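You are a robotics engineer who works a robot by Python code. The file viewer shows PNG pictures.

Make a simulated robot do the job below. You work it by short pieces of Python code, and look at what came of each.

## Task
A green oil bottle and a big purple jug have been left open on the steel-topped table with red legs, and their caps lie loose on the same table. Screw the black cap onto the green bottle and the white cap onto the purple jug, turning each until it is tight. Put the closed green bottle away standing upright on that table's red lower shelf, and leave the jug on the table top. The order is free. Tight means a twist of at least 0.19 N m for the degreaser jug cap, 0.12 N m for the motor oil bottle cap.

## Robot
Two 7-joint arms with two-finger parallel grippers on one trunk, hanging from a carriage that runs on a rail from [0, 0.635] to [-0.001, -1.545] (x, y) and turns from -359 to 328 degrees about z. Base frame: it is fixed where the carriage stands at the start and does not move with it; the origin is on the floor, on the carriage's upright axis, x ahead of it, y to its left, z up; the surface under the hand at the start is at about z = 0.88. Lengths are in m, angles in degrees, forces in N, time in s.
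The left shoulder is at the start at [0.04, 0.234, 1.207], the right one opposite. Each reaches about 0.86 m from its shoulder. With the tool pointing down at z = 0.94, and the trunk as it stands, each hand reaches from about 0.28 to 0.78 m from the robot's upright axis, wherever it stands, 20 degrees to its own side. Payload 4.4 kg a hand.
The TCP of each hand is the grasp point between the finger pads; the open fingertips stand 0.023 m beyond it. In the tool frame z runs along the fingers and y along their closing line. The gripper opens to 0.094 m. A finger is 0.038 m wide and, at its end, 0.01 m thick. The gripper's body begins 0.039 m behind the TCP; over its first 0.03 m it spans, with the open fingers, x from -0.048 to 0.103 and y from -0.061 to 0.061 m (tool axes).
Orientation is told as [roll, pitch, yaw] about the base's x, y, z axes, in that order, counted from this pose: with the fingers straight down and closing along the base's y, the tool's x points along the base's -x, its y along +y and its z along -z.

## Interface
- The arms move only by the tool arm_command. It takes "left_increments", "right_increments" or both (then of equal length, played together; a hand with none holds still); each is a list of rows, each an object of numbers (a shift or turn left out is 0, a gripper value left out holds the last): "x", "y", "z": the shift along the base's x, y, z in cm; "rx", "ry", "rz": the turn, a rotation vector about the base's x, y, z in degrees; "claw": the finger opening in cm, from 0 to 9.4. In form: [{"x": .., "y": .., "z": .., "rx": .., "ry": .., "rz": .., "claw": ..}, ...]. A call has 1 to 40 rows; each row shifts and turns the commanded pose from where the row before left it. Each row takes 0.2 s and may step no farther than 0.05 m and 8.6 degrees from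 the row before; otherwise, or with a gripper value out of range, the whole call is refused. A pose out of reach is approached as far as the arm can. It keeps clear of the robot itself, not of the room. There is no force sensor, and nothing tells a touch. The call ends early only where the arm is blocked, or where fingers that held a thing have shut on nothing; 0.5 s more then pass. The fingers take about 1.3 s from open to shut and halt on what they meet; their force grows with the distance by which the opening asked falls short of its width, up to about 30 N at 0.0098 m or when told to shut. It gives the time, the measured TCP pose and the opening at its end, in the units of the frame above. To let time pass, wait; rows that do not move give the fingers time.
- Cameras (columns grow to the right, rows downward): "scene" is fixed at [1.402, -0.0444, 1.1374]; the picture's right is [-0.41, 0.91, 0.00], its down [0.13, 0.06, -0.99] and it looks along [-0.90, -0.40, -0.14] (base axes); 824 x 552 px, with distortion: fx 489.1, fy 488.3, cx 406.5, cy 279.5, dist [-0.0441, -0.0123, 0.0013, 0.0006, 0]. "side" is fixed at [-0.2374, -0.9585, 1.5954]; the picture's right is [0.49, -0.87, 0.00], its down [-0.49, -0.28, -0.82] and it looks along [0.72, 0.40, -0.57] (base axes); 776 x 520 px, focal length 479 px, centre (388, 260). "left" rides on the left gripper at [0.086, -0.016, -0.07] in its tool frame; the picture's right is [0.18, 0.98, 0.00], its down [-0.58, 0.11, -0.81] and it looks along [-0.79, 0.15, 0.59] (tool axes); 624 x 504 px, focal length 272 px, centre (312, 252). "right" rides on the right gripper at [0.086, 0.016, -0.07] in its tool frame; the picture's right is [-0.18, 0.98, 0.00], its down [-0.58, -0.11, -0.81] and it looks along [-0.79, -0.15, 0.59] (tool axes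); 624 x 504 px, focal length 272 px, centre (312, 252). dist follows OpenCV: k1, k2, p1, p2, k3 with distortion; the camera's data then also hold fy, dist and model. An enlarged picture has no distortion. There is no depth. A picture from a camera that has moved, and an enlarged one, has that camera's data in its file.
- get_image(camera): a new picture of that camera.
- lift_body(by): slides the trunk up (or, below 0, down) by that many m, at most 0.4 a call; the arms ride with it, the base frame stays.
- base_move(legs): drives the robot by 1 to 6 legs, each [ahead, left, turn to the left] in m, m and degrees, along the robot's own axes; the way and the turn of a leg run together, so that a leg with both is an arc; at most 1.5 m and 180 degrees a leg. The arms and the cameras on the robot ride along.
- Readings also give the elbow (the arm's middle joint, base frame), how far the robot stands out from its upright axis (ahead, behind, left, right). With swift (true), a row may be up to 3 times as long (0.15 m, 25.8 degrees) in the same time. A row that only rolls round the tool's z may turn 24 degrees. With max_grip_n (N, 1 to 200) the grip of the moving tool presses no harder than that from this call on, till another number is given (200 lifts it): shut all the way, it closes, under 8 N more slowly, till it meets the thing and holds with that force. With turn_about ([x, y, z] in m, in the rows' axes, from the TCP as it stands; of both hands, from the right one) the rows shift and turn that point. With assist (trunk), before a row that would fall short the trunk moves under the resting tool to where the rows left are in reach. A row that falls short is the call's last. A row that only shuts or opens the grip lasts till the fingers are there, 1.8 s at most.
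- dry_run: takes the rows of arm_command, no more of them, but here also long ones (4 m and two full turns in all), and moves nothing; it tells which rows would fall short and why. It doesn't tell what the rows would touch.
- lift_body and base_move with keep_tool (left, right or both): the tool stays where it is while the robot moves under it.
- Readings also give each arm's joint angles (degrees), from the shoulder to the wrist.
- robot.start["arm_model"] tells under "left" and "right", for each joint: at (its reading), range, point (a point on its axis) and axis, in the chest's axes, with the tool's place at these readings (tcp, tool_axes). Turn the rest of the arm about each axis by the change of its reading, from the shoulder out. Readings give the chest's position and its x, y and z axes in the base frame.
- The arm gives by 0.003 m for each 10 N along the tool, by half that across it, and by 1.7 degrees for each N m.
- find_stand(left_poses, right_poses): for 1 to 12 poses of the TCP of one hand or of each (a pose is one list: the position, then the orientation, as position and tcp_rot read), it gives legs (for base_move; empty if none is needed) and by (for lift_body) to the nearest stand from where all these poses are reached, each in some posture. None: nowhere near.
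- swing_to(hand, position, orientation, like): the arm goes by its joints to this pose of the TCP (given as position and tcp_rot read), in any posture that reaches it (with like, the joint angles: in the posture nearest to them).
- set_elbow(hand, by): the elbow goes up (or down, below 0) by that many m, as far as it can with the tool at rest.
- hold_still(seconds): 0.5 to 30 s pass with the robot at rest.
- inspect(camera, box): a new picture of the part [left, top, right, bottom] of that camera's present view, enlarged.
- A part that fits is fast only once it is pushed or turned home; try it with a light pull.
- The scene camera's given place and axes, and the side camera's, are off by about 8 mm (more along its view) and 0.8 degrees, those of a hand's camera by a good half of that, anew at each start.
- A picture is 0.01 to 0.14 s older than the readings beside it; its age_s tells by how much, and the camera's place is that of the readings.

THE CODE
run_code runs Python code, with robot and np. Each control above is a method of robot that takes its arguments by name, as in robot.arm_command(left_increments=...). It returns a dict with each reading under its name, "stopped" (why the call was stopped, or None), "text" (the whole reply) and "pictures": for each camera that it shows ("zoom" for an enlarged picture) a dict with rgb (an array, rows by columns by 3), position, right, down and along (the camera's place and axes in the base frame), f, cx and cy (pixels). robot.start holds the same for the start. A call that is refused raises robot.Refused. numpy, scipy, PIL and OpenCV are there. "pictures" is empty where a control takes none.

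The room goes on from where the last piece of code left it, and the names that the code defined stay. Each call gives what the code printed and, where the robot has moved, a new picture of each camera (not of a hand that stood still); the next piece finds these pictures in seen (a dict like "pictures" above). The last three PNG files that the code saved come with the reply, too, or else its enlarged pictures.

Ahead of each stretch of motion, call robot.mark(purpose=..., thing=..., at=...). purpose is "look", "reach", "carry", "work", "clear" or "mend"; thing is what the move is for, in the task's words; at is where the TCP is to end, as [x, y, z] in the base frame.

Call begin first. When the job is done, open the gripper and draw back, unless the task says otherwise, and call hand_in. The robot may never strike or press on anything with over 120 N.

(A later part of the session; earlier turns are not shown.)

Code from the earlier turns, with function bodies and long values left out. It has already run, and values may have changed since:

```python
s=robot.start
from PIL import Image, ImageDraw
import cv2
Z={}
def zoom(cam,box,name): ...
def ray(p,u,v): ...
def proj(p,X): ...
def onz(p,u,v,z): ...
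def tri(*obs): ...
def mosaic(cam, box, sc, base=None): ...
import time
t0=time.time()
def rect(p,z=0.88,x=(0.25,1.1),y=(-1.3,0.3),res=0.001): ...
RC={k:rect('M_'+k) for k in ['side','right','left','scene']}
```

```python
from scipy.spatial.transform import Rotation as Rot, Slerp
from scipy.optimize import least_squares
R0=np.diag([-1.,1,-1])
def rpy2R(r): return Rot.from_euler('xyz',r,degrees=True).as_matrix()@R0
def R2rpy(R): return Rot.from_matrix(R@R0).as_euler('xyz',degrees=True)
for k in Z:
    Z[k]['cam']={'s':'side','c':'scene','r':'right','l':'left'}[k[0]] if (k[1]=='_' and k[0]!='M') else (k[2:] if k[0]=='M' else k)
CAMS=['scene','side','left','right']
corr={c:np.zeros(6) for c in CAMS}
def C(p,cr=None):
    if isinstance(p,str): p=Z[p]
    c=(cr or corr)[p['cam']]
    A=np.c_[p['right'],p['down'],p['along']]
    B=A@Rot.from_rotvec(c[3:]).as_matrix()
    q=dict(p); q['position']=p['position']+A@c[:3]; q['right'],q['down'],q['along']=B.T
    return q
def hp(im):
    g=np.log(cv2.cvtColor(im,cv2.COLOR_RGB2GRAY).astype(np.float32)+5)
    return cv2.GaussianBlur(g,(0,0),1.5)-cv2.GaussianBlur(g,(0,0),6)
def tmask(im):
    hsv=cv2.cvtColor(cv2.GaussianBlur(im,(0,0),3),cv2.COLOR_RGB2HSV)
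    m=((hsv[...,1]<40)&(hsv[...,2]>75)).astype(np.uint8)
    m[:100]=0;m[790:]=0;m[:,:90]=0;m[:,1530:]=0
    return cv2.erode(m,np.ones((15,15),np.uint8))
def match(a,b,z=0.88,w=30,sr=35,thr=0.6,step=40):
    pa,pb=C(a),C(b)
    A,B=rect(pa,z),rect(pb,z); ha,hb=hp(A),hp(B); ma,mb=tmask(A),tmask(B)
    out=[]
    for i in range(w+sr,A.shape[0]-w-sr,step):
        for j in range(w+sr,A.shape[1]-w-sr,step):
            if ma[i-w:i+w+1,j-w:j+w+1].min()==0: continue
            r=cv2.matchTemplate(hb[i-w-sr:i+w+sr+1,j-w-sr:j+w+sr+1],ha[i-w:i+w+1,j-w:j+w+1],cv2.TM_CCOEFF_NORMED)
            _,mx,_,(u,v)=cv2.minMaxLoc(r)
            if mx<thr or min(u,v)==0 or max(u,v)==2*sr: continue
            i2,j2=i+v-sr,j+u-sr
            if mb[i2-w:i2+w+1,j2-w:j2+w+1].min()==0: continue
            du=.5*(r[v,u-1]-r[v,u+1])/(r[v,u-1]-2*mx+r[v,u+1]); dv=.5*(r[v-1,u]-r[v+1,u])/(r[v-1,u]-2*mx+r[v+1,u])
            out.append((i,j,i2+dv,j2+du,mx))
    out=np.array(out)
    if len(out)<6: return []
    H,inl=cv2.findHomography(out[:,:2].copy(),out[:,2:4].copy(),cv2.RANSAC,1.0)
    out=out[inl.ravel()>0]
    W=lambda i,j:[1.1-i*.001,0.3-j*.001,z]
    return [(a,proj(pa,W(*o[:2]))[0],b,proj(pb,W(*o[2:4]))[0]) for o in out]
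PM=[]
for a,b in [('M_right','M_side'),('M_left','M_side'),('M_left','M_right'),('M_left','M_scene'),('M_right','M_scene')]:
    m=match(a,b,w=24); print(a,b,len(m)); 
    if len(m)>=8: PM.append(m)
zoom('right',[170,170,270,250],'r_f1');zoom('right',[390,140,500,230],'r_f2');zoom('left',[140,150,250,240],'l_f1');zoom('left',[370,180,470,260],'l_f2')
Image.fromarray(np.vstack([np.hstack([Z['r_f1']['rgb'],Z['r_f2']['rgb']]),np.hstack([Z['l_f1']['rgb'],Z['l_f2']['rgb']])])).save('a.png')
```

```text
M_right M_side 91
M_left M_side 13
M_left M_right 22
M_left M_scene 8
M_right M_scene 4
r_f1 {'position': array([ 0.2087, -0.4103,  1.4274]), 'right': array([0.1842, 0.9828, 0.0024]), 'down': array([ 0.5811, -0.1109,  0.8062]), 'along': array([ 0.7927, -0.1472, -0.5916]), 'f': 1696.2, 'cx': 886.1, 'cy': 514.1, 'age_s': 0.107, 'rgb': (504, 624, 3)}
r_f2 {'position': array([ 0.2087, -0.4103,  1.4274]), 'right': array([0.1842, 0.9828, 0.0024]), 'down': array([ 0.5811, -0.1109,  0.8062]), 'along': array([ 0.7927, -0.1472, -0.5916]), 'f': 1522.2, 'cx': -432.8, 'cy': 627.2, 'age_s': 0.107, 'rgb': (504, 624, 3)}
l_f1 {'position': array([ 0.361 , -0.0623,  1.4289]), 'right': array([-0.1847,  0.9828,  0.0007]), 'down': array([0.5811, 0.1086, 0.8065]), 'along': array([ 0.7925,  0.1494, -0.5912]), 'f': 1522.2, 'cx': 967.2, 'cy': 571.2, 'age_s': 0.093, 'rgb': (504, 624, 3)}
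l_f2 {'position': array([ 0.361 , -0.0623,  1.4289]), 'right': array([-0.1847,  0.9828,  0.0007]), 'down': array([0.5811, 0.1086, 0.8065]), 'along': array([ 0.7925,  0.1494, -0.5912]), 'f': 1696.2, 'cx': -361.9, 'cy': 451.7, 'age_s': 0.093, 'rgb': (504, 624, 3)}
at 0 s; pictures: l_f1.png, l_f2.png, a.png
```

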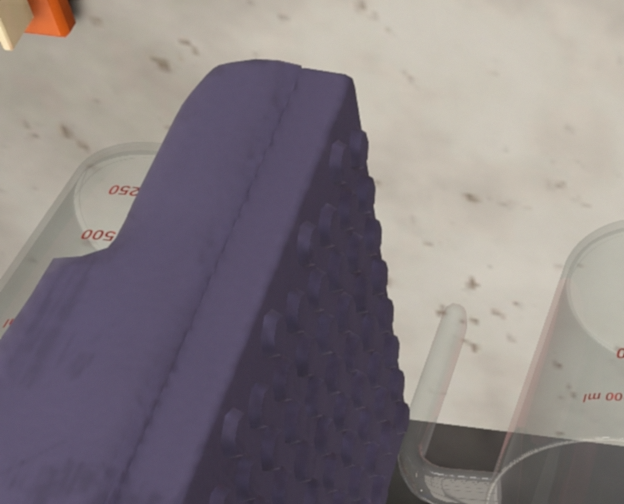

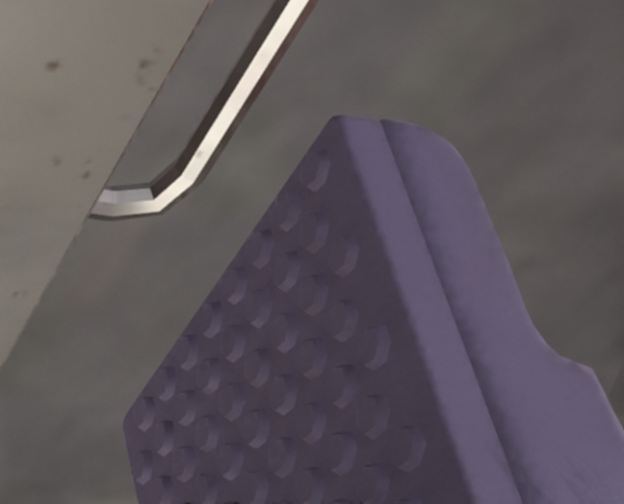

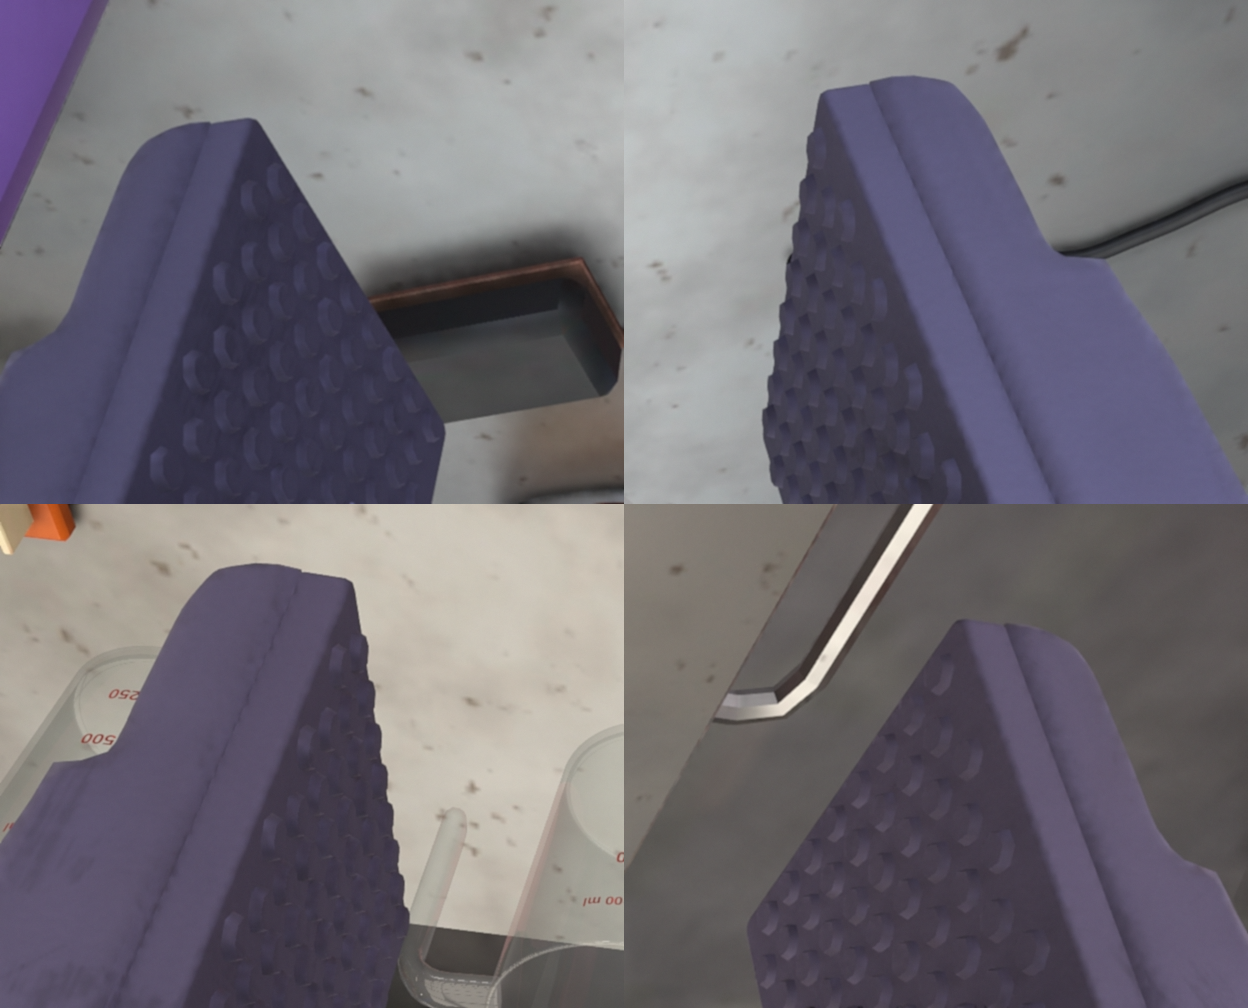

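```python
def pose(r,h): return np.array(r[h+'_position']),rpy2R(r[h+'_tcp_rot'])
P0={h:pose(s,h) for h in ['left','right']}
# hand camera in tool frame (nominal)
def tool_from_cam(p):
    sg=1 if p['cam']=='right' else -1
    al=np.array([-0.086,-sg*0.016,0.0]);al/=np.linalg.norm(al); al=al*np.sqrt(1-.5914**2)+[0,0,.5914]
    ri=np.array([-sg*0.016,0.086,0]);ri/=np.linalg.norm(ri); do=np.cross(al,ri)
    R=np.c_[p['right'],p['down'],p['along']]@np.c_[ri,do,al].T
    return p['position']-R@[0.086,sg*0.016,-0.07],R
for h in P0: 
    t,R=tool_from_cam(Z[h]); print(h,t,R2rpy(R))
PT={h:tool_from_cam(Z[h]) for h in P0}
TO=[] # (pic,u,v,pose,kind,sx,sy,opening)
def addS(pic,h,sx,lst):
    for (u,v),k in lst: TO.append((pic,u,v,PT[h],'s%d'%abs(k),sx,np.sign(k),0))
addS('c_rg','right',-1,[((281,262),-2),((322,258),-1),((427,248),1),((471,243),2)])
addS('c_lg','left',-1,[((246,203),-2),((303,196),-1),((447,180),1),((508,172),2)])
addS('s_rg','right',1,[((246,234),-1),((295,243),-2)])
addS('s_lg','left',1,[((231,206),2),((265,211),1),((347,224),-1),((382,229),-2)])
addS('r_f','right',1,[((58,398),-2),((145,393),-1),((384,376),1),((496,368),2)])
addS('l_f','left',1,[((118,406),-2),((237,414),-1),((492,431),1),((583,437),2)])
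for pic,h,u,v,sx,sy in [('r_f1','right',256,118,1,-1),('r_f1','right',446,432,-1,-1),('r_f2','right',197,92,1,1),('r_f2','right',141,428,-1,1),
 ('l_f1','left',352,77,1,-1),('l_f1','left',409,420,-1,-1),('l_f2','left',335,115,1,1),('l_f2','left',124,425,-1,1),
 ('c_rg','right',267,458,-1,-1),('c_rg','right',300,469,1,-1),('c_rg','right',495,437,-1,1),('c_lg','left',208,435,-1,-1),('c_lg','left',213,458,1,-1),('c_lg','left',519,408,-1,1),('c_lg','left',512,431,1,1),('s_lg','left',290,407,1,1),('s_lg','left',372,387,-1,1)]:
    TO.append((pic,u,v,PT[h],'t',sx,sy,0.094))
FP=[[('s_bot',357,82),('c_bot',356,68),('r_bot',285,419)],[('s_bot',252,385),('c_bot',476,414),('r_bot',334,95)],[('s_jug',421,77),('c_jug',364,44),('r_jug',188,412)],[('s_jug',194,390),('c_jug',548,447),('r_jug',431,91)],
 [('s_shelf2',221,509),('c_shelf',539,447)],[('s_shelf2',135,478),('c_shelf',621,463)],[('s_shelf2',66,438),('c_shelf',696,486)]]
def unpack(x): return {c:x[6*i:6*i+6] for i,c in enumerate(CAMS)},x[24],x[25:]
g0=np.array([0.025,0.02,0.04,-0.05,0.019,0.0005,0.023])
def rays(p,uv):
    d=np.outer((uv[:,0]-p['cx'])/p['f'],p['right'])+np.outer((uv[:,1]-p['cy'])/p['f'],p['down'])+p['along'];return d
def resid(x,parts=False):
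    cr,zt,g=unpack(x); cache={}
    def cc(n):
        if n not in cache: cache[n]=C(n,cr)
        return cache[n]
    r0=[cr[c]/(np.r_[[.006,.006,.01],[np.radians(.6)]*3]*(1 if c in('scene','side') else .55)) for c in CAMS]
    r0.append((g-g0)/[.02,.02,.02,.02,.0005,.0005,.0005])
    r1=[]
    for pic,u,v,(t,R),k,sx,sy,op in TO:
        X=[sx*g[4],sy*(op/2+g[5]),g[6]] if k=='t' else [sx*g[0],sy*g[int(k[1])],g[3]]
        p=cc(pic);X=t+R@X; d=(X-p['position'])@p['along']
        r1.append((proj(p,X)[0]-[u+.5,v+.5])/p['f']*d/(0.0003 if d<0.2 else 0.0008))
    r2=[]
    for m in PM:
        pa,pb=cc(m[0][0]),cc(m[0][2])
        da=rays(pa,np.array([o[1] for o in m]));db=rays(pb,np.array([o[3] for o in m]))
        A=pa['position']+da*((zt-pa['position'][2])/da[:,2:]);B=pb['position']+db*((zt-pb['position'][2])/db[:,2:])
        r2.append((A-B)[:,:2].ravel()/0.0007/max(1,np.sqrt(len(m)/15)))
    r3=[tri(*[(cc(n),u+.5,v+.5) for n,u,v in f])[1]/0.001 for f in FP]
    rs=[np.concatenate(r) for r in (r0,r1,r2,r3)]
    return rs if parts else np.concatenate(rs)
def BA():
    global corr,ZT,G,xs_
    sol=least_squares(resid,xs_,loss='soft_l1',f_scale=2,x_scale=0.001)
    xs_=sol.x; corr,ZT,G=unpack(sol.x)
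    for c in CAMS: print(c,corr[c][:3]*1000,np.degrees(corr[c][3:]))
    print(ZT,G,[ (round(float(np.sqrt(np.mean(r**2))),2),round(float(abs(r).max()),1)) for r in resid(sol.x,True)])
xs_=np.r_[np.zeros(24),0.88,g0]
BA()
def T3(*o): return tri(*[(C(n),u+.5,v+.5) for n,u,v in o])
def OZ(n,u,v,z): return onz(C(n),u+.5,v+.5,z)
for f in FP: print(T3(*f))
```

```text
left [ 0.447  -0.0461  1.3589] [ 0.0433 -0.0058  0.1048]
right [ 0.2947 -0.4263  1.3574] [ 0.137  -0.0112 -0.0782]
Traceback (most recent call last):
  File "code10", line 55, in BA
    sol=least_squares(resid,xs_,loss='soft_l1',f_scale=2,x_scale=0.001)
  File "code10", line 42, in resid
    p=cc(pic);X=t+R@X; d=(X-p['position'])@p['along']
  File "code10", line 35, in cc
    if n not in cache: cache[n]=C(n,cr)
                                ~^^^^^^
  File "code9", line 12, in C
    c=(cr or corr)[p['cam']]
                   ~^^^^^^^
KeyError: 'cam'
at 0 s; pictures: none, as the robot has not moved
```

```python
def zoom(cam,box,name,save=True):
    r=robot.inspect(camera=cam,box=[int(b) for b in box])
    p=r['pictures']['zoom']; p['cam']=cam; Z[name]=p
    if save: Image.fromarray(p['rgb']).save(name+'.png')
    return p
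for k in ['r_f1','r_f2']: Z[k]['cam']='right'
for k in ['l_f1','l_f2']: Z[k]['cam']='left'
BA()
def T3(*o): return tri(*[(C(n),u+.5,v+.5) for n,u,v in o])
def OZ(n,u,v,z): return onz(C(n),u+.5,v+.5,z)
for f in FP: print(T3(*f))
PM=[]
for a,b in [('M_right','M_side'),('M_left','M_side'),('M_left','M_right'),('M_left','M_scene'),('M_right','M_scene'),('M_side','M_scene')]:
    m=match(a,b,z=ZT,w=20,sr=8,step=25,thr=0.55); print(a,b,len(m)); 
    if len(m)>=8: PM.append(m)
BA()
for f in FP: print(T3(*f))
```

```text
scene [  6.7373   2.7416 -12.7755] [-0.3055  0.5271 -0.0453]
side [ 3.361   1.4258 -4.9508] [ 0.1042 -0.5062 -0.4292]
left [ 0.3691 -3.7878 -4.8101] [ 0.2418 -0.0515 -0.2864]
right [-2.9722  1.6506 -9.3909] [ 0.4159 -0.041  -0.3441]
0.8795275685583768 [ 0.0264  0.0216  0.0394 -0.0484  0.0186  0.001   0.023 ] [(0.76, 1.7), (0.46, 2.3), (0.26, 1.7), (0.78, 1.6)]
(array([ 0.5093, -0.4034,  1.0939]), array([0.0004, 0.0003, 0.0006]))
(array([ 0.4494, -0.3567,  0.9063]), array([0.0002, 0.0003, 0.0004]))
(array([ 0.4868, -0.7915,  1.1788]), array([0.0005, 0.0009, 0.0005]))
(array([ 0.4488, -0.6759,  0.9009]), array([0.0003, 0.0009, 0.0012]))
(array([ 0.443 , -0.7854,  0.3028]), array([0.0016, 0.0016]))
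(array([ 0.4216, -0.6472,  0.301 ]), array([0.0005, 0.0005]))
(array([ 0.424 , -0.5168,  0.3034]), array([0.0006, 0.0006]))
M_right M_side 255
M_left M_side 45
M_left M_right 70
M_left M_scene 34
M_right M_scene 27
M_side M_scene 33
scene [  6.4302   3.2134 -12.4133] [-0.288   0.5648 -0.0888]
side [ 4.0107  1.5162 -4.7613] [ 0.1167 -0.5352 -0.4496]
left [ 0.2697 -3.8197 -4.637 ] [ 0.2359 -0.0073 -0.3039]
right [-3.0243  1.5768 -9.2912] [ 0.3905 -0.0142 -0.3629]
0.8794878445653743 [ 0.0263  0.0216  0.0394 -0.0483  0.0186  0.0009  0.023 ] [(0.76, 1.7), (0.48, 2.3), (0.22, 2.2), (0.95, 2.3)]
(array([ 0.5096, -0.4032,  1.0938]), array([0.0004, 0.0002, 0.0005]))
(array([ 0.4496, -0.3565,  0.9063]), array([0.0003, 0.    , 0.0003]))
(array([ 0.4871, -0.7913,  1.1787]), array([0.0005, 0.0006, 0.0003]))
(array([ 0.449 , -0.6757,  0.9008]), array([0.0006, 0.0005, 0.0009]))
(array([ 0.4429, -0.7849,  0.3031]), array([0.0023, 0.0023]))
(array([ 0.4216, -0.6467,  0.3013]), array([0.0011, 0.0011]))
(array([ 0.424 , -0.5163,  0.3036]), array([0., 0.]))
at 0 s; pictures: none, as the robot has not moved
```

```python
BN=np.array([0.5096,-0.4032,1.0938]);BC=np.array([0.4496,-0.3565,0.9063]);JN=np.array([0.4871,-0.7913,1.1787]);JC=np.array([0.449,-0.6757,0.9008])
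def mpp(n,X): p=C(n); return (X-p['position'])@p['along']/p['f']
print('b neck d',50*mpp('c_bot',BN),'h',49*mpp('c_bot',BN),'cap d',66*mpp('c_bot',BC),62*mpp('s_bot',BC))
print('j neck d',54*mpp('s_jug',JN),'h',36*mpp('c_jug',JN),'cap d',61*mpp('s_jug',JC))
print('bottle top front corners',T3(('s_bot',390,152),('r_bot',220,368)),T3(('s_bot',306,138),('r_bot',322,336)))
print('bottle base',[OZ('s_bot',*q,ZT) for q in [(326,402),(404,417),(462,335)]],[OZ('r_bot',*q,ZT) for q in [(210,175),(288,145)]],[OZ('c_bot',*q,ZT) for q in [(378,517),(412,470)]])
print('jug top front corners',T3(('s_jug',396,171),('r_jug',134,316)),T3(('s_jug',338,98),('r_jug',293,369)))
print('jug base',[OZ('s_jug',*q,ZT) for q in [(300,415),(347,483),(560,447)]],[OZ('c_jug',*q,ZT) for q in [(172,494),(425,480)]])
print('table corners',OZ('s_shelf',68,60,ZT),OZ('s_shelf2',720,115,ZT),OZ('s_shelf',775,383,ZT),OZ('s_shelf2',590,519,ZT))
def onx(n,u,v,x):
    o,d=ray(C(n),u+.5,v+.5);return o+d*(x-o[0])/d[0]
print('edge lower',onx('s_shelf',775,410,0.295),onx('s_shelf2',0,272,0.295))
print('leg foot',OZ('s_shelf',222,470,0),OZ('s_shelf',238,455,0),OZ('s_shelf',207,461,0))
print('shelf',OZ('s_shelf',184,351,0.3),OZ('s_shelf',462,518,0.3),OZ('c_shelf',388,359,0.3))
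a=rect(C('M_side'),0.3);b=rect(C('scene'),0.3)
for im in (a,b):
    for x in np.arange(0.3,1.05,0.1): cv2.line(im,(0,int((1.1-x)*1000)),(1600,int((1.1-x)*1000)),(255,255,0),1);cv2.putText(im,'%.1f'%x,(0,int((1.1-x)*1000)),0,.6,(255,255,0))
    for y in np.arange(-1.2,0.3,0.1): cv2.line(im,(int((.3-y)*1000),0),(int((.3-y)*1000),850),(255,255,0),1);cv2.putText(im,'%.1f'%y,(int((.3-y)*1000),845),0,.6,(255,255,0))
Image.fromarray(a).save('a.png');Image.fromarray(b).save('b.png')
```

```text
b neck d 0.025373850189620958 h 0.02486637318582854 cap d 0.03570754549393499 0.036681508783408194
j neck d 0.03228650993127171 h 0.024587533389610575 cap d 0.04427960046990492
bottle top front corners (array([ 0.497 , -0.432 ,  1.0641]), array([0.0003, 0.0003])) (array([ 0.4886, -0.3812,  1.0622]), array([0.0006, 0.0006]))
bottle base [array([ 0.4858, -0.3823,  0.8795]), array([ 0.4974, -0.4314,  0.8795]), array([ 0.5858, -0.4165,  0.8795])] [array([ 0.4959, -0.4301,  0.8795]), array([ 0.486 , -0.3814,  0.8795])] [array([ 0.5714, -0.3649,  0.8795]), array([ 0.4793, -0.3819,  0.8795])]
jug top front corners (array([ 0.4338, -0.7991,  1.1442]), array([0., 0.])) (array([ 0.4981, -0.7393,  1.1419]), array([0.0001, 0.0001]))
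jug base [array([ 0.4855, -0.746 ,  0.8795]), array([ 0.4396, -0.7993,  0.8795]), array([ 0.5484, -0.9187,  0.8795])] [array([ 0.5952, -0.8777,  0.8795]), array([ 0.4913, -0.7499,  0.8795])]
table corners [0.2878 0.1493 0.8795] [ 1.0063 -1.2552  0.8795] [ 0.2884 -0.776   0.8795] [ 0.2892 -1.1413  0.8795]
edge lower [ 0.295  -0.7761  0.8362] [ 0.295  -0.5174  0.8311]
leg foot [0.3018 0.1957 0.    ] [0.3355 0.1946 0.    ] [0.3008 0.2316 0.    ]
shelf [0.3117 0.1907 0.3   ] [ 0.3107 -0.3539  0.3   ] [ 0.3388 -1.2056  0.3   ]
at 0 s; pictures: a.png, b.png
```

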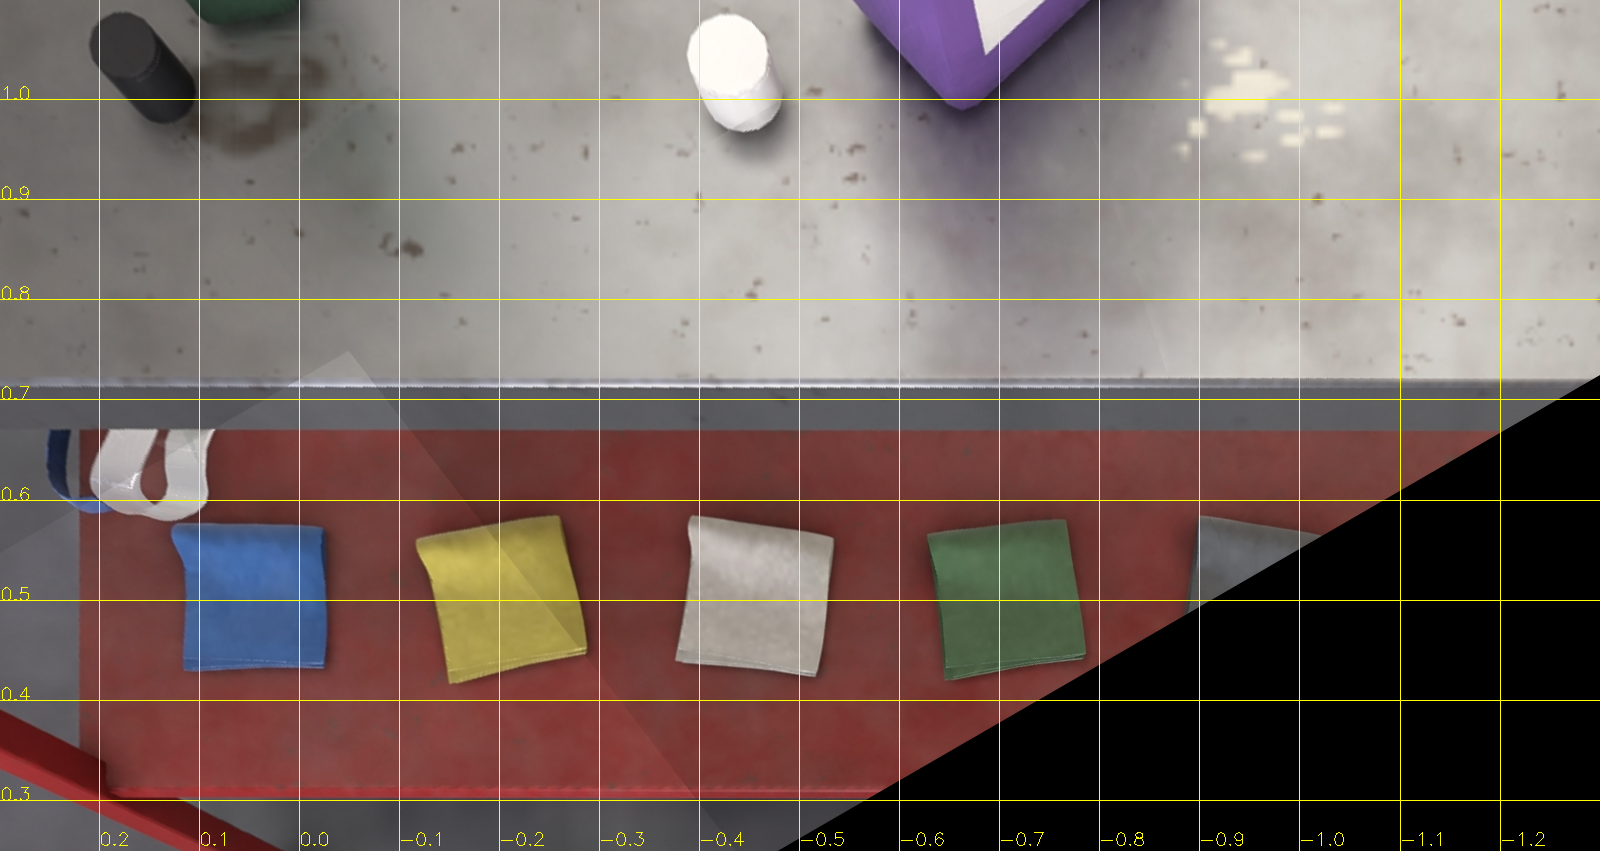

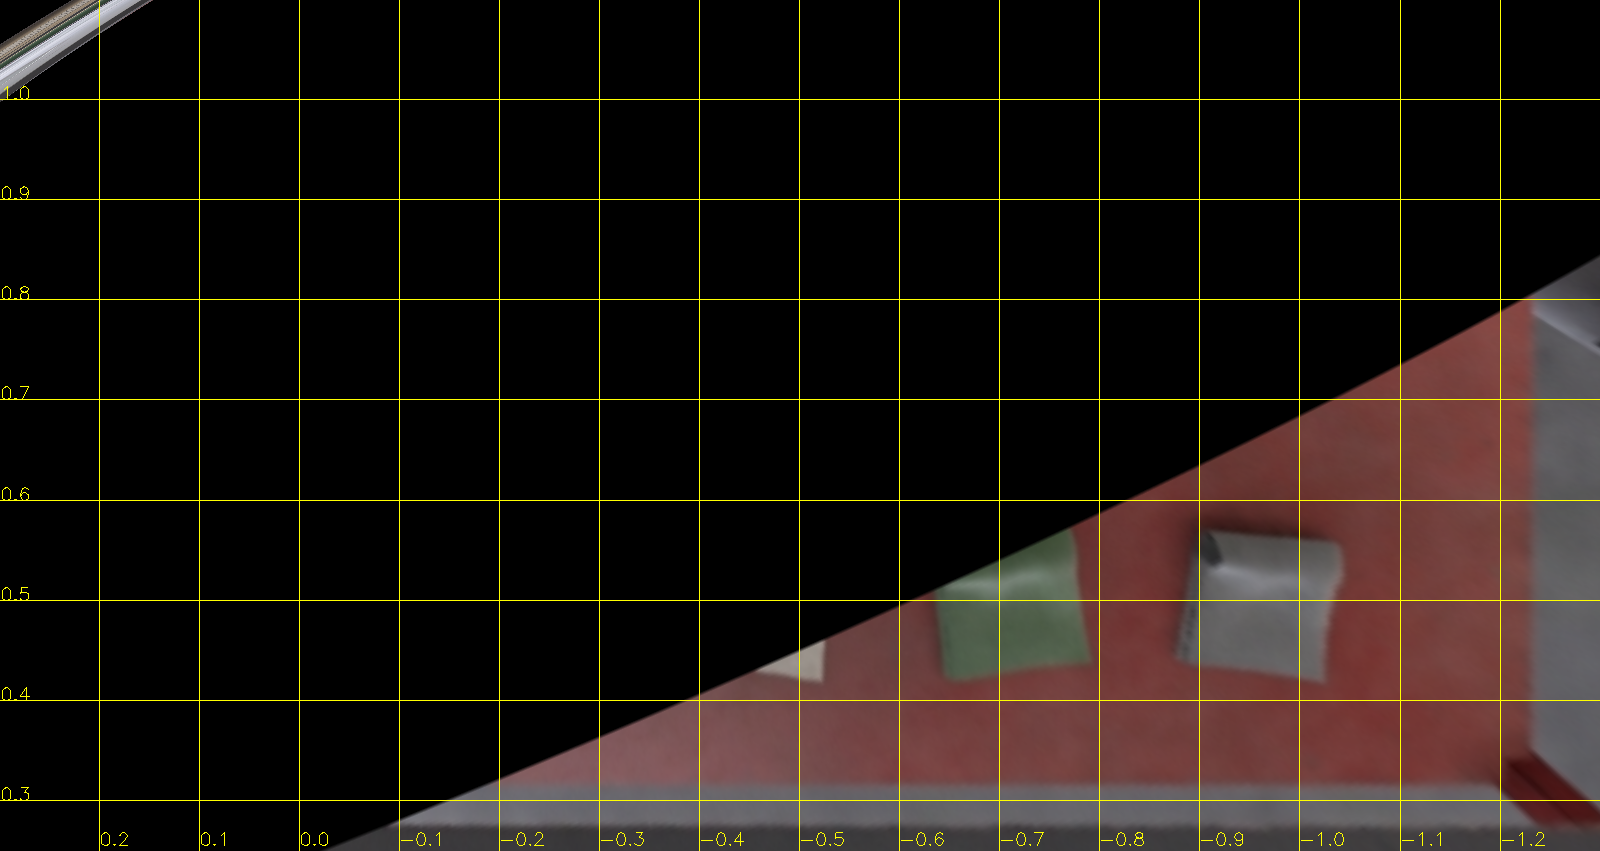

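```python
AM={h:{k:np.array(v,float) for k,v in s['arm_model'][h].items()} for h in ['left','right']}
def rodr(a,t):
    K=np.array([[0,-a[2],a[1]],[a[2],0,-a[0]],[-a[1],a[0],0]]);return np.eye(3)+np.sin(t)*K+(1-np.cos(t))*K@K
def FK(h,q,chest=(0,0,1.2076,0)):
    m=AM[h];R=rodr([0,0,1],np.radians(chest[3]));t=np.array(chest[:3],float);pts=[];ax=[]
    for i in range(7):
        a=m['axis'][i]/np.linalg.norm(m['axis'][i]);p=m['point'][i]
        pts.append(R@p+t);ax.append(R@a)
        Ri=rodr(a,np.radians(q[i]-m['at'][i]));t=t+R@(p-Ri@p);R=R@Ri
    return R@m['tcp']+t,R@m['tool_axes'].T,np.array(pts),np.array(ax)
for h in AM: print(h,FK(h,np.zeros(7)))
r=robot.dry_run(left_increments=[{'y':10,'z':-30}])
print(r)
print('handle',T3(('s_jug',625,232),('c_jug',147,218)))
print(T3(('s_jug',520,140),('r_jug',118,385)))
# jug axis plane
ja=np.radians(-48.5);ju=np.array([np.cos(ja),np.sin(ja),0]);jn=np.array([-np.sin(ja),np.cos(ja),0])
def onplane(n,u,v,p0,nn):
    o,d=ray(C(n),u+.5,v+.5);return o+d*((p0-o)@nn)/(d@nn)
def jl(X): return np.array([(X-JN)@ju,(X-JN)@jn,X[2]])
for q in [(290,68),(250,66),(215,74),(185,92),(162,118),(151,148),(152,200),(262,105),(225,112),(200,135),(193,165)]:
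    print(q,jl(onplane('c_jug',*q,JN,jn)))
for w in (0.045,0.05):
  print('labels',w,[jl(onplane('c_jug',*q,JN+w*jn,jn)) for q in [(187,228),(396,224),(404,445),(147,218),(303,74)]],[jl(onplane('s_jug',*q,JN-w*jn,jn)) for q in [(599,259),(409,287),(378,460),(625,232),(520,140)]])
zoom('side',[490,210,600,290],'s_h');zoom('scene',[195,180,295,250],'c_h');zoom('right',[70,190,170,280],'r_h')
```

```text
left (array([0.04  , 0.2345, 0.3456]), array([[-1.    , -0.    ,  0.0001],
       [-0.    ,  1.    ,  0.0002],
       [-0.0001,  0.0002, -1.    ]]), array([[0.04  , 0.1614, 1.2076],
       [0.04  , 0.2344, 1.2076],
       [0.04  , 0.2344, 1.0953],
       [0.0714, 0.2344, 0.8331],
       [0.0401, 0.2344, 0.729 ],
       [0.0401, 0.2345, 0.5076],
       [0.04  , 0.2345, 0.4526]]), array([[ 0.    , -1.    ,  0.    ],
       [ 1.    ,  0.    ,  0.    ],
       [-0.    , -0.0001,  1.    ],
       [-0.0001, -1.    , -0.0002],
       [-0.0001, -0.0002,  1.    ],
       [-0.    , -1.    , -0.0002],
       [-0.0001, -0.0002,  1.    ]]))
right (array([ 0.0401, -0.2343,  0.3455]), array([[-1.    , -0.0002, -0.    ],
       [-0.0002,  1.    , -0.0002],
       [ 0.    , -0.0002, -1.    ]]), array([[ 0.04  , -0.1614,  1.2076],
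       [ 0.04  , -0.2343,  1.2076],
       [ 0.04  , -0.2343,  1.0952],
       [ 0.0713, -0.2343,  0.833 ],
       [ 0.04  , -0.2343,  0.7288],
       [ 0.0401, -0.2344,  0.5075],
       [ 0.04  , -0.2344,  0.4525]]), array([[ 0.    , -1.    ,  0.    ],
       [-1.    ,  0.    , -0.0001],
       [ 0.0001, -0.    , -1.    ],
       [ 0.    , -1.    ,  0.0001],
       [ 0.    , -0.0002, -1.    ],
       [ 0.0001, -1.    ,  0.0002],
       [-0.    , -0.0002, -1.    ]]))
{'stopped': None, 'text': 'every row is in reach', 'every row is in reach': '', 'pictures': {}}
handle (array([ 0.5626, -0.9199,  1.0616]), array([0.0004, 0.0004]))
(array([ 0.4842, -0.8549,  1.1531]), array([0.0024, 0.0024]))
(290, 68) [0.0487 0.     1.1626]
(250, 66) [ 0.0741 -0.      1.1637]
(215, 74) [ 0.0963 -0.      1.1582]
(185, 92) [0.1156 0.     1.1462]
(162, 118) [0.1307 0.     1.1291]
(151, 148) [0.1386 0.     1.1094]
(152, 200) [0.1399 0.     1.075 ]
(262, 105) [0.0677 0.     1.1378]
(225, 112) [0.0913 0.     1.1331]
(200, 135) [ 0.1078 -0.      1.1179]
(193, 165) [ 0.1132 -0.      1.098 ]
labels 0.045 [array([0.1163, 0.045 , 1.059 ]), array([-0.0144,  0.045 ,  1.0592]), array([-0.0142,  0.045 ,  0.908 ]), array([0.1399, 0.045 , 1.0658]), array([0.0406, 0.045 , 1.1578])] [array([ 0.1205, -0.045 ,  1.0564]), array([-0.0078, -0.045 ,  1.0541]), array([-0.0075, -0.045 ,  0.9024]), array([ 0.1337, -0.045 ,  1.0758]), array([ 0.0461, -0.045 ,  1.156 ])]
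labels 0.05 [array([0.116 , 0.05  , 1.0593]), array([-0.0141,  0.05  ,  1.0595]), array([-0.014,  0.05 ,  0.909]), array([0.1395, 0.05  , 1.0661]), array([0.0407, 0.05  , 1.1577])] [array([ 0.1166, -0.05  ,  1.0608]), array([-0.0106, -0.05  ,  1.0585]), array([-0.0103, -0.05  ,  0.9081]), array([ 0.1297, -0.05  ,  1.0801]), array([ 0.0429, -0.05  ,  1.1596])]
at 0 s; pictures: scene, side, s_h.png, c_h.png, r_h.png
```

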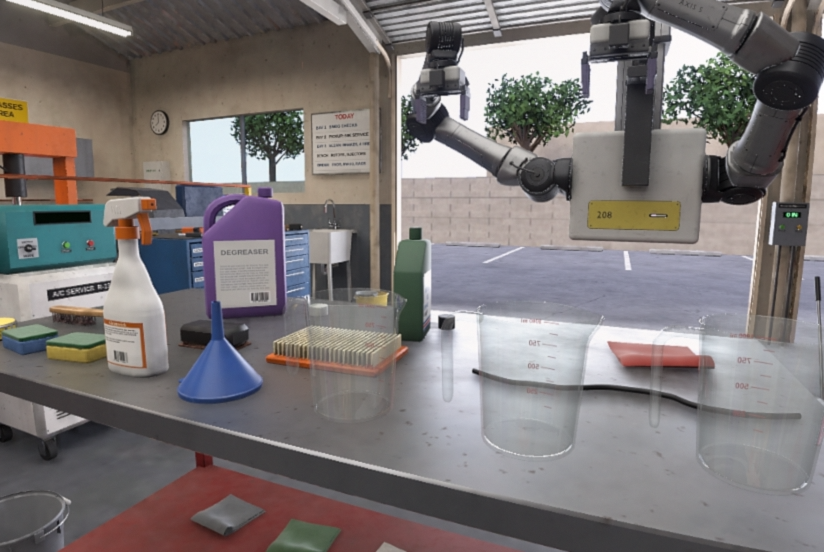

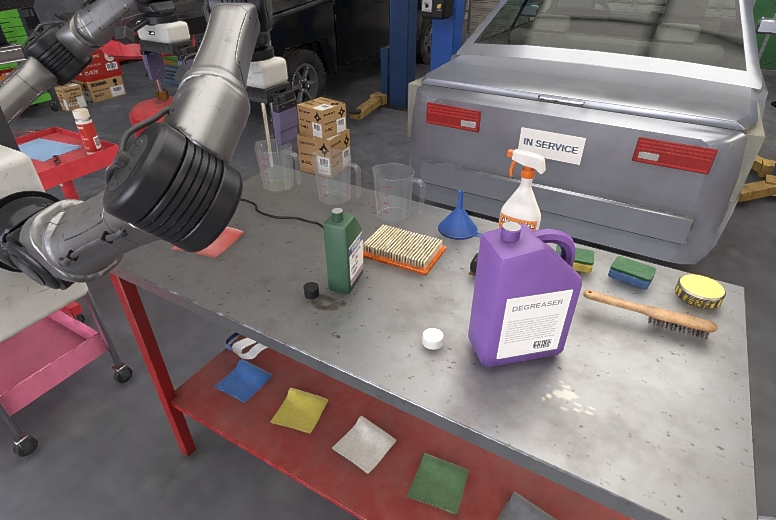

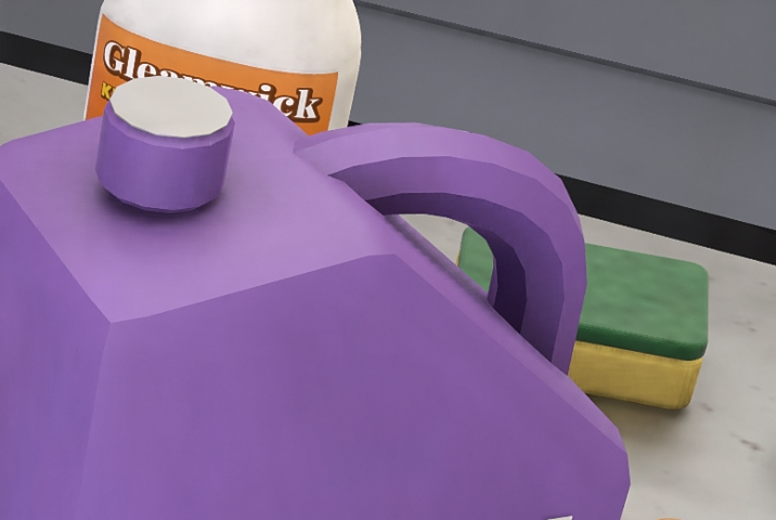

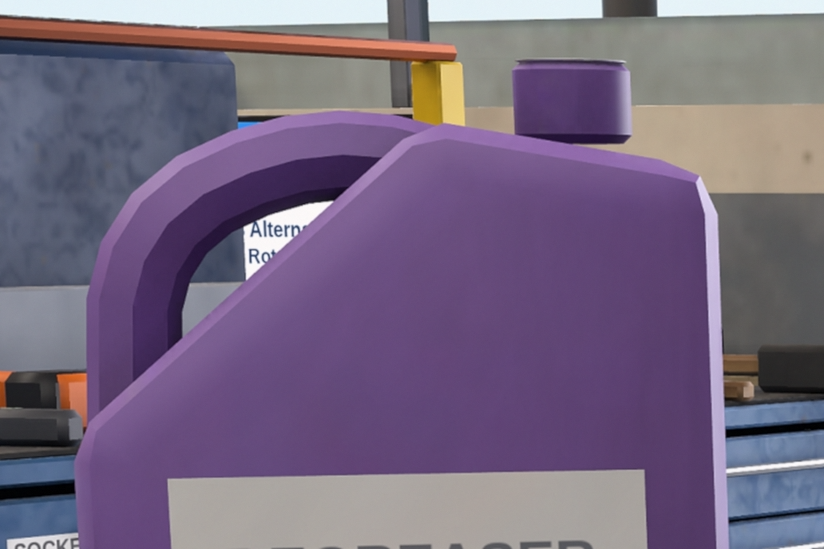

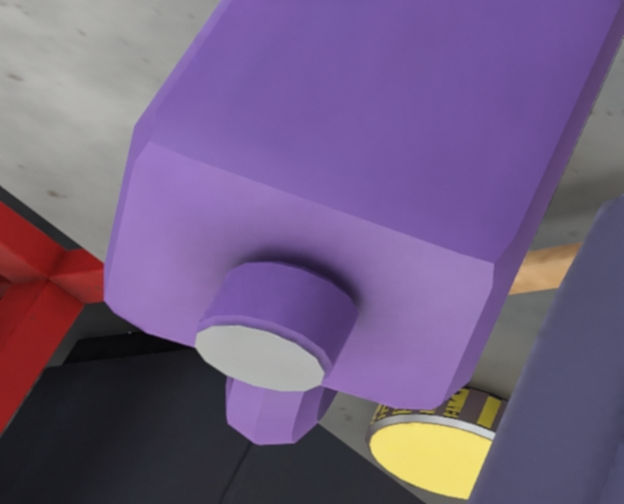

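```python
ja=np.radians(-47.5);ju=np.array([np.cos(ja),np.sin(ja),0]);jn=np.array([-np.sin(ja),np.cos(ja),0])
def side_R(az,tilt): return rpy2R([0,-(90-tilt),az])   # tool points to azimuth az, tilt deg below level, camera underneath
def down_R(yaw): return rpy2R([0,0,yaw])
print(side_R(0,0))
def ikstep(h,q,p,R,ch,bias=0.0,n=30,qref=None):
    lo,hi=AM[h]['range'].T;q=np.array(q,float)
    for it in range(n):
        t,Rc,pts,ax=FK(h,q,ch)
        e=np.r_[p-t,0.3*Rot.from_matrix(R@Rc.T).as_rotvec()]
        if np.linalg.norm(e)<2e-4 and it>0: break
        J=np.vstack([np.cross(ax,t-pts).T,0.3*ax.T])
        free=np.ones(7,bool)
        for _ in range(3):
            Jf=J*free; Ji=Jf.T@np.linalg.inv(Jf@Jf.T+1e-5*np.eye(6))
            dq=np.degrees(Ji@e)
            if it==0 and bias: dq+=free*((np.eye(7)-Ji@Jf)@(bias*(((lo+hi)/2 if qref is None else qref)-q)))
            bad=((q<=lo+1)&(dq<0))|((q>=hi-1)&(dq>0))
            if not bad.any(): break
            free&=~bad
        dq*=min(1,15/max(abs(dq).max(),1e-9)); q=np.clip(q+dq,lo+1,hi-1)
    return q,np.linalg.norm(e)
rng=np.random.default_rng(0)
def iks(h,p,R,ch,N=25):
    lo,hi=AM[h]['range'].T;out=[]
    for i in range(N):
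        q,e=ikstep(h,lo+(hi-lo)*rng.uniform(.15,.85,7),np.array(p),R,ch,n=50)
        if e<1e-3: out.append((np.minimum(q-lo,hi-q).min(),q))
    return sorted(out,key=lambda o:-o[0])
HG=JN*[1,1,0]+ju*0.122+[0,0,1.126]
print(HG)
for ch in [(0,-0.8,1.2076,0),(0,-0.8,1.38,0),(0,-0.9,1.38,0),(0,-0.9,1.38,15),(0,-0.7,1.38,0)]:
    for tilt in (30,45):
        o=iks('right',HG,side_R(132.5,tilt),ch)
        print(ch,tilt,len(o))
        for sg in (1,-1):
            oo=[a for a in o if a[1][5]*sg>0]
            if oo: print('   ',round(oo[0][0]),oo[0][1].round(),FK('right',oo[0][1],ch)[2][3])
```

```text
[[-0.  0.  1.]
 [ 0.  1.  0.]
 [-1.  0. -0.]]
[ 0.5695 -0.8812  1.126 ]
(0, -0.8, 1.2076, 0) 30 7
    27 [ 102.   23. -116.   64.  -11.   88.   76.] [ 0.3911 -1.1525  1.2712]
    14 [  77.   23.  -64.   64.  132. -101.  -81.] [ 0.391  -1.1526  1.1437]
(0, -0.8, 1.2076, 0) 45 10
    23 [ 91.  26. -87.  69. -45.  92.  94.] [ 0.3911 -1.1681  1.2186]
    17 [ 100.   25. -103.   69.  147.  -86.  -93.] [ 0.3883 -1.1644  1.2629]
(0, -0.8, 1.38, 0) 30 13
    29 [  81.   20. -106.   55.  -26.   86.   69.] [ 0.3963 -1.1362  1.3169]
    2 [  54.   11.  -35.   55.   95. -113.  -93.] [ 0.3547 -1.0867  1.1813]
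(0, -0.8, 1.38, 0) 45 12
    33 [ 79.  23. -94.  64. -50.  82.  81.] [ 0.3894 -1.1545  1.3108]
    32 [ 78.  23. -93.  64. 129. -83. -98.] [ 0.3885 -1.1547  1.3071]
(0, -0.9, 1.38, 0) 30 12
    30 [  85.    7. -117.   48.  -13.   81.   67.] [ 0.4124 -1.1515  1.3319]
    23 [ 68.   8. -73.  48. 125. -92. -97.] [ 0.391  -1.1595  1.2478]
(0, -0.9, 1.38, 0) 45 8
    34 [ 77.  11. -91.  57. -53.  80.  86.] [ 0.4044 -1.1773  1.2986]
    23 [ 66.   9. -66.  57. 105. -92. -88.] [ 0.3877 -1.165   1.2405]
(0, -0.9, 1.38, 15) 30 18
    41 [ 74.  35. -91.  72. -37.  74.  83.] [ 0.4499 -1.2172  1.2899]
    26 [ 55.  30. -54.  72. 116. -89. -85.] [ 0.4186 -1.2003  1.2004]
(0, -0.9, 1.38, 15) 45 10
    36 [ 67.  35. -75.  78. -64.  79.  98.] [ 0.4411 -1.2189  1.2622]
    36 [ 78.  36. -92.  78. 128. -71. -87.] [ 0.4534 -1.2201  1.3091]
(0, -0.7, 1.38, 0) 30 18
    24 [  85.   28. -116.   55.  -21.   91.   60.] [ 0.3823 -1.0842  1.3391]
    10 [  64.   28.  -66.   55.  123. -105. -103.] [ 0.3552 -1.0856  1.2419]
(0, -0.7, 1.38, 0) 45 13
    26 [  92.   30. -121.   65.  -30.   79.   64.] [ 0.3795 -1.0957  1.3764]
    11 [  61.   29.  -57.   65.  104. -104.  -97.] [ 0.3459 -1.0928  1.2296]
at 0 s; pictures: none, as the robot has not moved
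```

```python
from scipy.interpolate import BSpline
def curve(W,n=400):
    W=np.array(W,float);k=min(2,len(W)-1)
    t=np.r_[[0]*k,np.linspace(0,1,len(W)-k+1),[1]*k]
    return BSpline(t,W,k)(np.linspace(0,1,n))
def cost(D,v,w):
    Rs=Rot.from_euler('xyz',D[:,3:6],degrees=True)
    da=np.degrees((Rs[1:]*Rs[:-1].inv()).magnitude());dp=np.linalg.norm(np.diff(D[:,:3],axis=0),axis=1)
    return np.r_[0,np.cumsum(np.maximum(np.maximum(dp/v,da/w),1e-7))]
def nrows(W,v=0.042,w=7.8): return int(np.ceil(cost(curve(W),v,w)[-1]+2))
def sample(W,N=None,v=0.042,w=7.8):
    D=curve(W);c=cost(D,v,w);N=N or nrows(W,v,w)
    i=np.arange(N);sp=np.minimum(1,np.minimum(i+1,N-i)/3.);u=np.r_[0,np.cumsum(sp)]/sp.sum()*c[-1]
    return np.array([np.interp(u,c,D[:,j]) for j in range(D.shape[1])]).T
def torows(S):
    rows=[]
    for a,b in zip(S[:-1],S[1:]):
        rv=np.degrees(Rot.from_matrix(rpy2R(b[3:6])@rpy2R(a[3:6]).T).as_rotvec());d=(b[:3]-a[:3])*100
        r=dict(x=d[0],y=d[1],z=d[2],rx=rv[0],ry=rv[1],rz=rv[2]);rows.append({k:round(float(x),4) for k,x in r.items()})
    return rows
def boxpts(x,y,z,n=4): return np.array([[a,b,c] for a in np.linspace(*x,n) for b in np.linspace(*y,n) for c in np.linspace(*z,n)])
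def handpts(h,op):
    sg=1 if h=='right' else -1
    return np.vstack([boxpts((-.028,.028),(-.051,.051),(-.09,-.039),5),boxpts((-.048,-.028),(-.017,.017),(-.085,-.045),3),boxpts((.068,.108),(sg*.016-.02,sg*.016+.02),(-.1,-.052)),
      boxpts((-.02,.02),(op/2,op/2+.014),(-.055,-.03),2),boxpts((-.02,.02),(-op/2-.014,-op/2),(-.055,-.03),2)]),np.vstack([boxpts((-.019,.019),(op/2,op/2+.011),(-.03,.023),3),boxpts((-.019,.019),(-op/2-.011,-op/2),(-.03,.023),3)])
def sdbox(P,c,az,hs):
    Q=np.abs((P-c)@rodr([0,0,1],np.radians(az)))-hs
    return np.linalg.norm(np.maximum(Q,0),axis=1)+np.minimum(Q.max(1),0)
BAZ=10.5;bu=np.array([np.cos(np.radians(BAZ)),np.sin(np.radians(BAZ)),0]);bn=np.array([-bu[1],bu[0],0])
def sdjug(P):
    u=(P-JN)@ju
    return np.maximum(sdbox(P,JN*[1,1,0]+ju*.053+[0,0,1.02],-47.5,[.089,.051,.142]),((u-.047)*.688+(P[:,2]-1.162)*.726))
OBS={'table':lambda P:sdbox(P,[.647,-.508,.857],0,[.36,.75,.023]),'shelf':lambda P:sdbox(P,[.647,-.508,.29],0,[.336,.725,.01]),'jug':sdjug,
 'jneck':lambda P:sdbox(P,JN-[0,0,.01],0,[.02,.02,.013]),'bottle':lambda P:sdbox(P,BN*[1,1,0]+bu*.026+[0,0,.975],BAZ,[.051,.029,.095]),'bneck':lambda P:sdbox(P,BN-[0,0,.012],0,[.015,.015,.013]),
 'bcap':lambda P:sdbox(P,BC-[0,0,.013],0,[.018,.018,.013]),'spray':lambda P:sdbox(P,[.92,-.72,1.01],0,[.04,.06,.14])}
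def sim(h,q,S,ch,op=0.094,skip=(),bias=0.03,show=4,extra=None):
    best={};Q=[]
    for i,a in enumerate(S):
        R=rpy2R(a[3:6]);q,e=ikstep(h,q,a[:3],R,ch,bias=bias);t,_,pts,_=FK(h,q,ch);Q.append(q)
        b,f=handpts(h,op)
        parts={'body':(a[:3]+b@R.T,0),'fing':(a[:3]+f@R.T,0),'wrist':(pts[5:6],.055),'fore':(np.linspace(pts[3],pts[5],8),.045),'elbow':(pts[3:4],.075),'upper':(np.linspace(pts[1],pts[3],8),.055)}
        if extra is not None: parts['load']=(a[:3]+extra@R.T,0)
        for on,fn in OBS.items():
            if on in skip: continue
            for pn,(P,rad) in parts.items():
                d=fn(P).min()-rad
                if d<best.get((on,pn),(0.05,))[0]: best[(on,pn)]=(round(float(d),3),i)
        if show and (i%show==0 or i==len(S)-1 or e>1e-3): print('  ',i,a.round(3),q.round(),'el',pts[3].round(2),'ERR' if e>1e-3 else '')
    print('  clear',best)
    return q
ch=(0,-0.8,1.3776,0)
L0=[0.447,-0.846,1.529,0,0,0];Rr0=[0.2944,-1.2257,1.527,0,0,0]
TIL=40;hz=side_R(132.5,TIL)[:,2]
WL=[L0,[.44,-.665,1.36,0,0,35],[.44,-.665,1.1,0,0,42.5],[JC[0],JC[1],.97,0,0,42.5]]
WR=[Rr0,[*(HG-hz*.19+[-.03,-.04,0.03]),0,-35,110],[*(HG-hz*.065),0,TIL-90,132.5]]
N=max(nrows(WL),nrows(WR));print(N)
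SL,SR=sample(WL,N),sample(WR,N)
ql=sim('left',AM['left']['at'],SL,ch,.066);qr=sim('right',AM['right']['at'],SR,ch,.06)
ql=sim('left',ql,sample([WL[-1],[JC[0],JC[1],.91,0,0,42.5]]),ch,.066);qr=sim('right',qr,sample([WR[-1],[*HG,0,TIL-90,132.5]]),ch,.06)
WL2=[[JC[0],JC[1],.91,0,0,42.5],[.443,-.668,1.1,0,0,42.5],[.445,-.67,1.255,0,0,50],[JN[0],JN[1],1.255,0,0,85],[JN[0],JN[1],1.22,0,0,85]]
ql=sim('left',ql,sample(WL2),ch,.044)
print(robot.dry_run(left_increments=torows(SL),right_increments=torows(SR))['text'])
```

```text
21
   0 [ 0.447 -0.846  1.529  0.     0.     0.   ] [ 115.    5.  -72.   78.  112. -114.   81.] el [ 0.38 -0.56  1.55] 
   4 [ 0.444 -0.778  1.459  0.     0.    13.402] [ 107.   17.  -71.   96.  110. -111.   98.] el [ 0.39 -0.48  1.5 ] 
   8 [ 0.441 -0.701  1.354  0.     0.    29.152] [  96.   32.  -74.  112.  103. -105.  112.] el [ 0.37 -0.4   1.42] 
   12 [ 0.44  -0.665  1.23   0.     0.    38.744] [ 83.  39. -79. 119.  88. -98. 118.] el [ 0.35 -0.35  1.35] 
   16 [ 0.442 -0.668  1.1    0.     0.    41.564] [ 68.  38. -83. 115.  72. -91. 117.] el [ 0.33 -0.36  1.27] 
   20 [ 0.448 -0.675  0.981  0.     0.    42.494] [ 56.  34. -84. 104.  59. -84. 112.] el [ 0.31 -0.38  1.2 ] 
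   21 [ 0.449 -0.676  0.97   0.     0.    42.5  ] [ 54.  33. -83. 102.  58. -83. 111.] el [ 0.31 -0.39  1.19] 
  clear {('jug', 'fing'): (0.031, 21), ('jug', 'body'): (0.024, 21), ('jneck', 'body'): (0.047, 17), ('jug', 'wrist'): (0.02, 21), ('jug', 'fore'): (0.03, 21), ('jneck', 'wrist'): (0.044, 20)}
   0 [ 0.294 -1.226  1.527  0.     0.     0.   ] [  13.  116.   24.  112.  -50.  110. -148.] el [ 0.03 -1.36  1.56] 
   4 [ 0.36  -1.187  1.478  0.    -6.869 21.336] [  -1.  117.   29.  115.  -55.   94. -165.] el [ 0.07 -1.36  1.56] 
   7 [  0.423  -1.146   1.428   0.    -13.91   42.615] [ -65.  110.   97.  116.  -70.  100. -171.] el [ 0.18 -1.38  1.45] ERR
   8 [  0.443  -1.132   1.411   0.    -16.305  49.693] [ -65.  112.   94.  118.  -72.   93. -171.] el [ 0.19 -1.37  1.45] ERR
   9 [  0.463  -1.118   1.394   0.    -18.728  56.76 ] [ -65.  115.   90.  119.  -74.   87. -171.] el [ 0.21 -1.36  1.46] ERR
   10 [  0.482  -1.103   1.376   0.    -21.183  63.817] [ -65.  117.   86.  121.  -77.   80. -171.] el [ 0.22 -1.35  1.46] ERR
   11 [  0.501  -1.089   1.358   0.    -23.675  70.86 ] [ -65.  120.   82.  123.  -81.   73. -171.] el [ 0.23 -1.34  1.46] ERR
   12 [  0.519  -1.073   1.34    0.    -26.208  77.889] [ -65.  122.   76.  125.  -86.   64. -171.] el [ 0.25 -1.33  1.47] ERR
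   13 [  0.536  -1.058   1.321   0.    -28.791  84.9  ] [ -65.  125.   69.  125.  -93.   54. -171.] el [ 0.26 -1.32  1.47] ERR
   14 [  0.552  -1.041   1.302   0.    -31.431  91.889] [  -0.  130.    1.  118.  -97.   22. -171.] el [ 0.07 -1.32  1.62] ERR
   15 [  0.567  -1.024   1.283   0.    -34.143  98.851] [ -45.  146.   14.   97. -163.  -47. -120.] el [ 0.28 -1.24  1.58] ERR
   16 [  0.581  -1.007   1.263   0.    -36.945 105.777] [ -50.  146.   18.   94. -163.  -50. -125.] el [ 0.3  -1.24  1.56] ERR
   17 [  0.592  -0.988   1.242   0.    -39.864 112.655] [ -56.  146.   22.   91. -163.  -53. -129.] el [ 0.32 -1.23  1.53] ERR
   18 [  0.601  -0.967   1.219   0.    -42.945 119.461] [ -60.  146.   26.   89. -163.  -56. -134.] el [ 0.33 -1.23  1.51] ERR
   19 [  0.606  -0.945   1.195   0.    -46.275 126.148] [ -65.  146.   29.   88. -163.  -58. -137.] el [ 0.34 -1.23  1.49] ERR
   20 [  0.605  -0.927   1.177   0.    -48.723 130.486] [ -65.  146.   29.   90. -163.  -57. -140.] el [ 0.34 -1.23  1.49] ERR
   21 [  0.603  -0.918   1.168   0.    -50.    132.5  ] [ -65.  146.   29.   92. -163.  -57. -141.] el [ 0.34 -1.23  1.49] ERR
  clear {}
   0 [ 0.449 -0.676  0.97   0.     0.    42.5  ] [ 53.  33. -82. 102.  57. -84. 111.] el [ 0.31 -0.39  1.18] 
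   4 [ 0.449 -0.676  0.91   0.     0.    42.5  ] [ 45.  30. -79.  95.  51. -81. 106.] el [ 0.29 -0.4   1.14] 
  clear {('jug', 'body'): (0.024, 4), ('jug', 'fing'): (0.031, 4), ('jug', 'wrist'): (0.02, 4), ('jug', 'fore'): (0.03, 4), ('jneck', 'wrist'): (0.045, 0), ('table', 'fing'): (0.007, 4)}
   0 [  0.603  -0.918   1.168   0.    -50.    132.5  ] [ -65.  146.   29.   92. -163.  -57. -141.] el [ 0.34 -1.23  1.49] ERR
   1 [  0.598  -0.912   1.161   0.    -50.    132.5  ] [ -65.  146.   29.   93. -163.  -55. -141.] el [ 0.34 -1.23  1.49] ERR
   2 [  0.586  -0.9     1.147   0.    -50.    132.5  ] [ -65.  146.   29.   96. -163.  -52. -142.] el [ 0.34 -1.23  1.49] ERR
   3 [  0.575  -0.887   1.133   0.    -50.    132.5  ] [ -65.  146.   29.   99. -163.  -49. -143.] el [ 0.34 -1.23  1.49] ERR
   4 [  0.57   -0.881   1.126   0.    -50.    132.5  ] [ -65.  146.   29.  100. -163.  -47. -143.] el [ 0.34 -1.23  1.49] ERR
  clear {('jug', 'fing'): (0.0, 4)}
   0 [ 0.449 -0.676  0.91   0.     0.    42.5  ] [ 44.  30. -77.  95.  50. -81. 105.] el [ 0.28 -0.4   1.14] 
   4 [ 0.446 -0.671  1.028  0.     0.    42.946] [ 48.  33. -68. 109.  56. -97. 109.] el [ 0.29 -0.38  1.17] 
   8 [ 0.444 -0.669  1.185  0.     0.    46.64 ] [  59.   32.  -57.  118.   72. -114.  121.] el [ 0.33 -0.39  1.22] 
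   12 [ 0.472 -0.748  1.254  0.     0.    72.41 ] [  74.   21.  -63.  107.   80. -114.  152.] el [ 0.39 -0.46  1.29] 
   15 [ 0.487 -0.791  1.22   0.     0.    85.   ] [  70.   14.  -65.  100.   73. -112.  163.] el [ 0.39 -0.5   1.27] 
  clear {('table', 'fing'): (0.007, 0), ('jug', 'body'): (0.024, 0), ('jug', 'fing'): (0.035, 15), ('jug', 'wrist'): (0.02, 0), ('jug', 'fore'): (0.03, 0), ('jneck', 'wrist'): (0.046, 3), ('jneck', 'body'): (0.045, 5), ('jneck', 'fing'): (0.015, 15)}
right hand would fall short: row 8, 9, 10, 11, 12, 13, 14, 15, 16, 17, 18, 19, 20 (row 8: joint 1, 7 at its end (1 is at the shoulder); short by 0.028 m and 7.0 degrees; another posture of the arm reaches the last pose; with assist the robot looks for a place from which the rows are in reach)
at 0 s; pictures: scene, side
```

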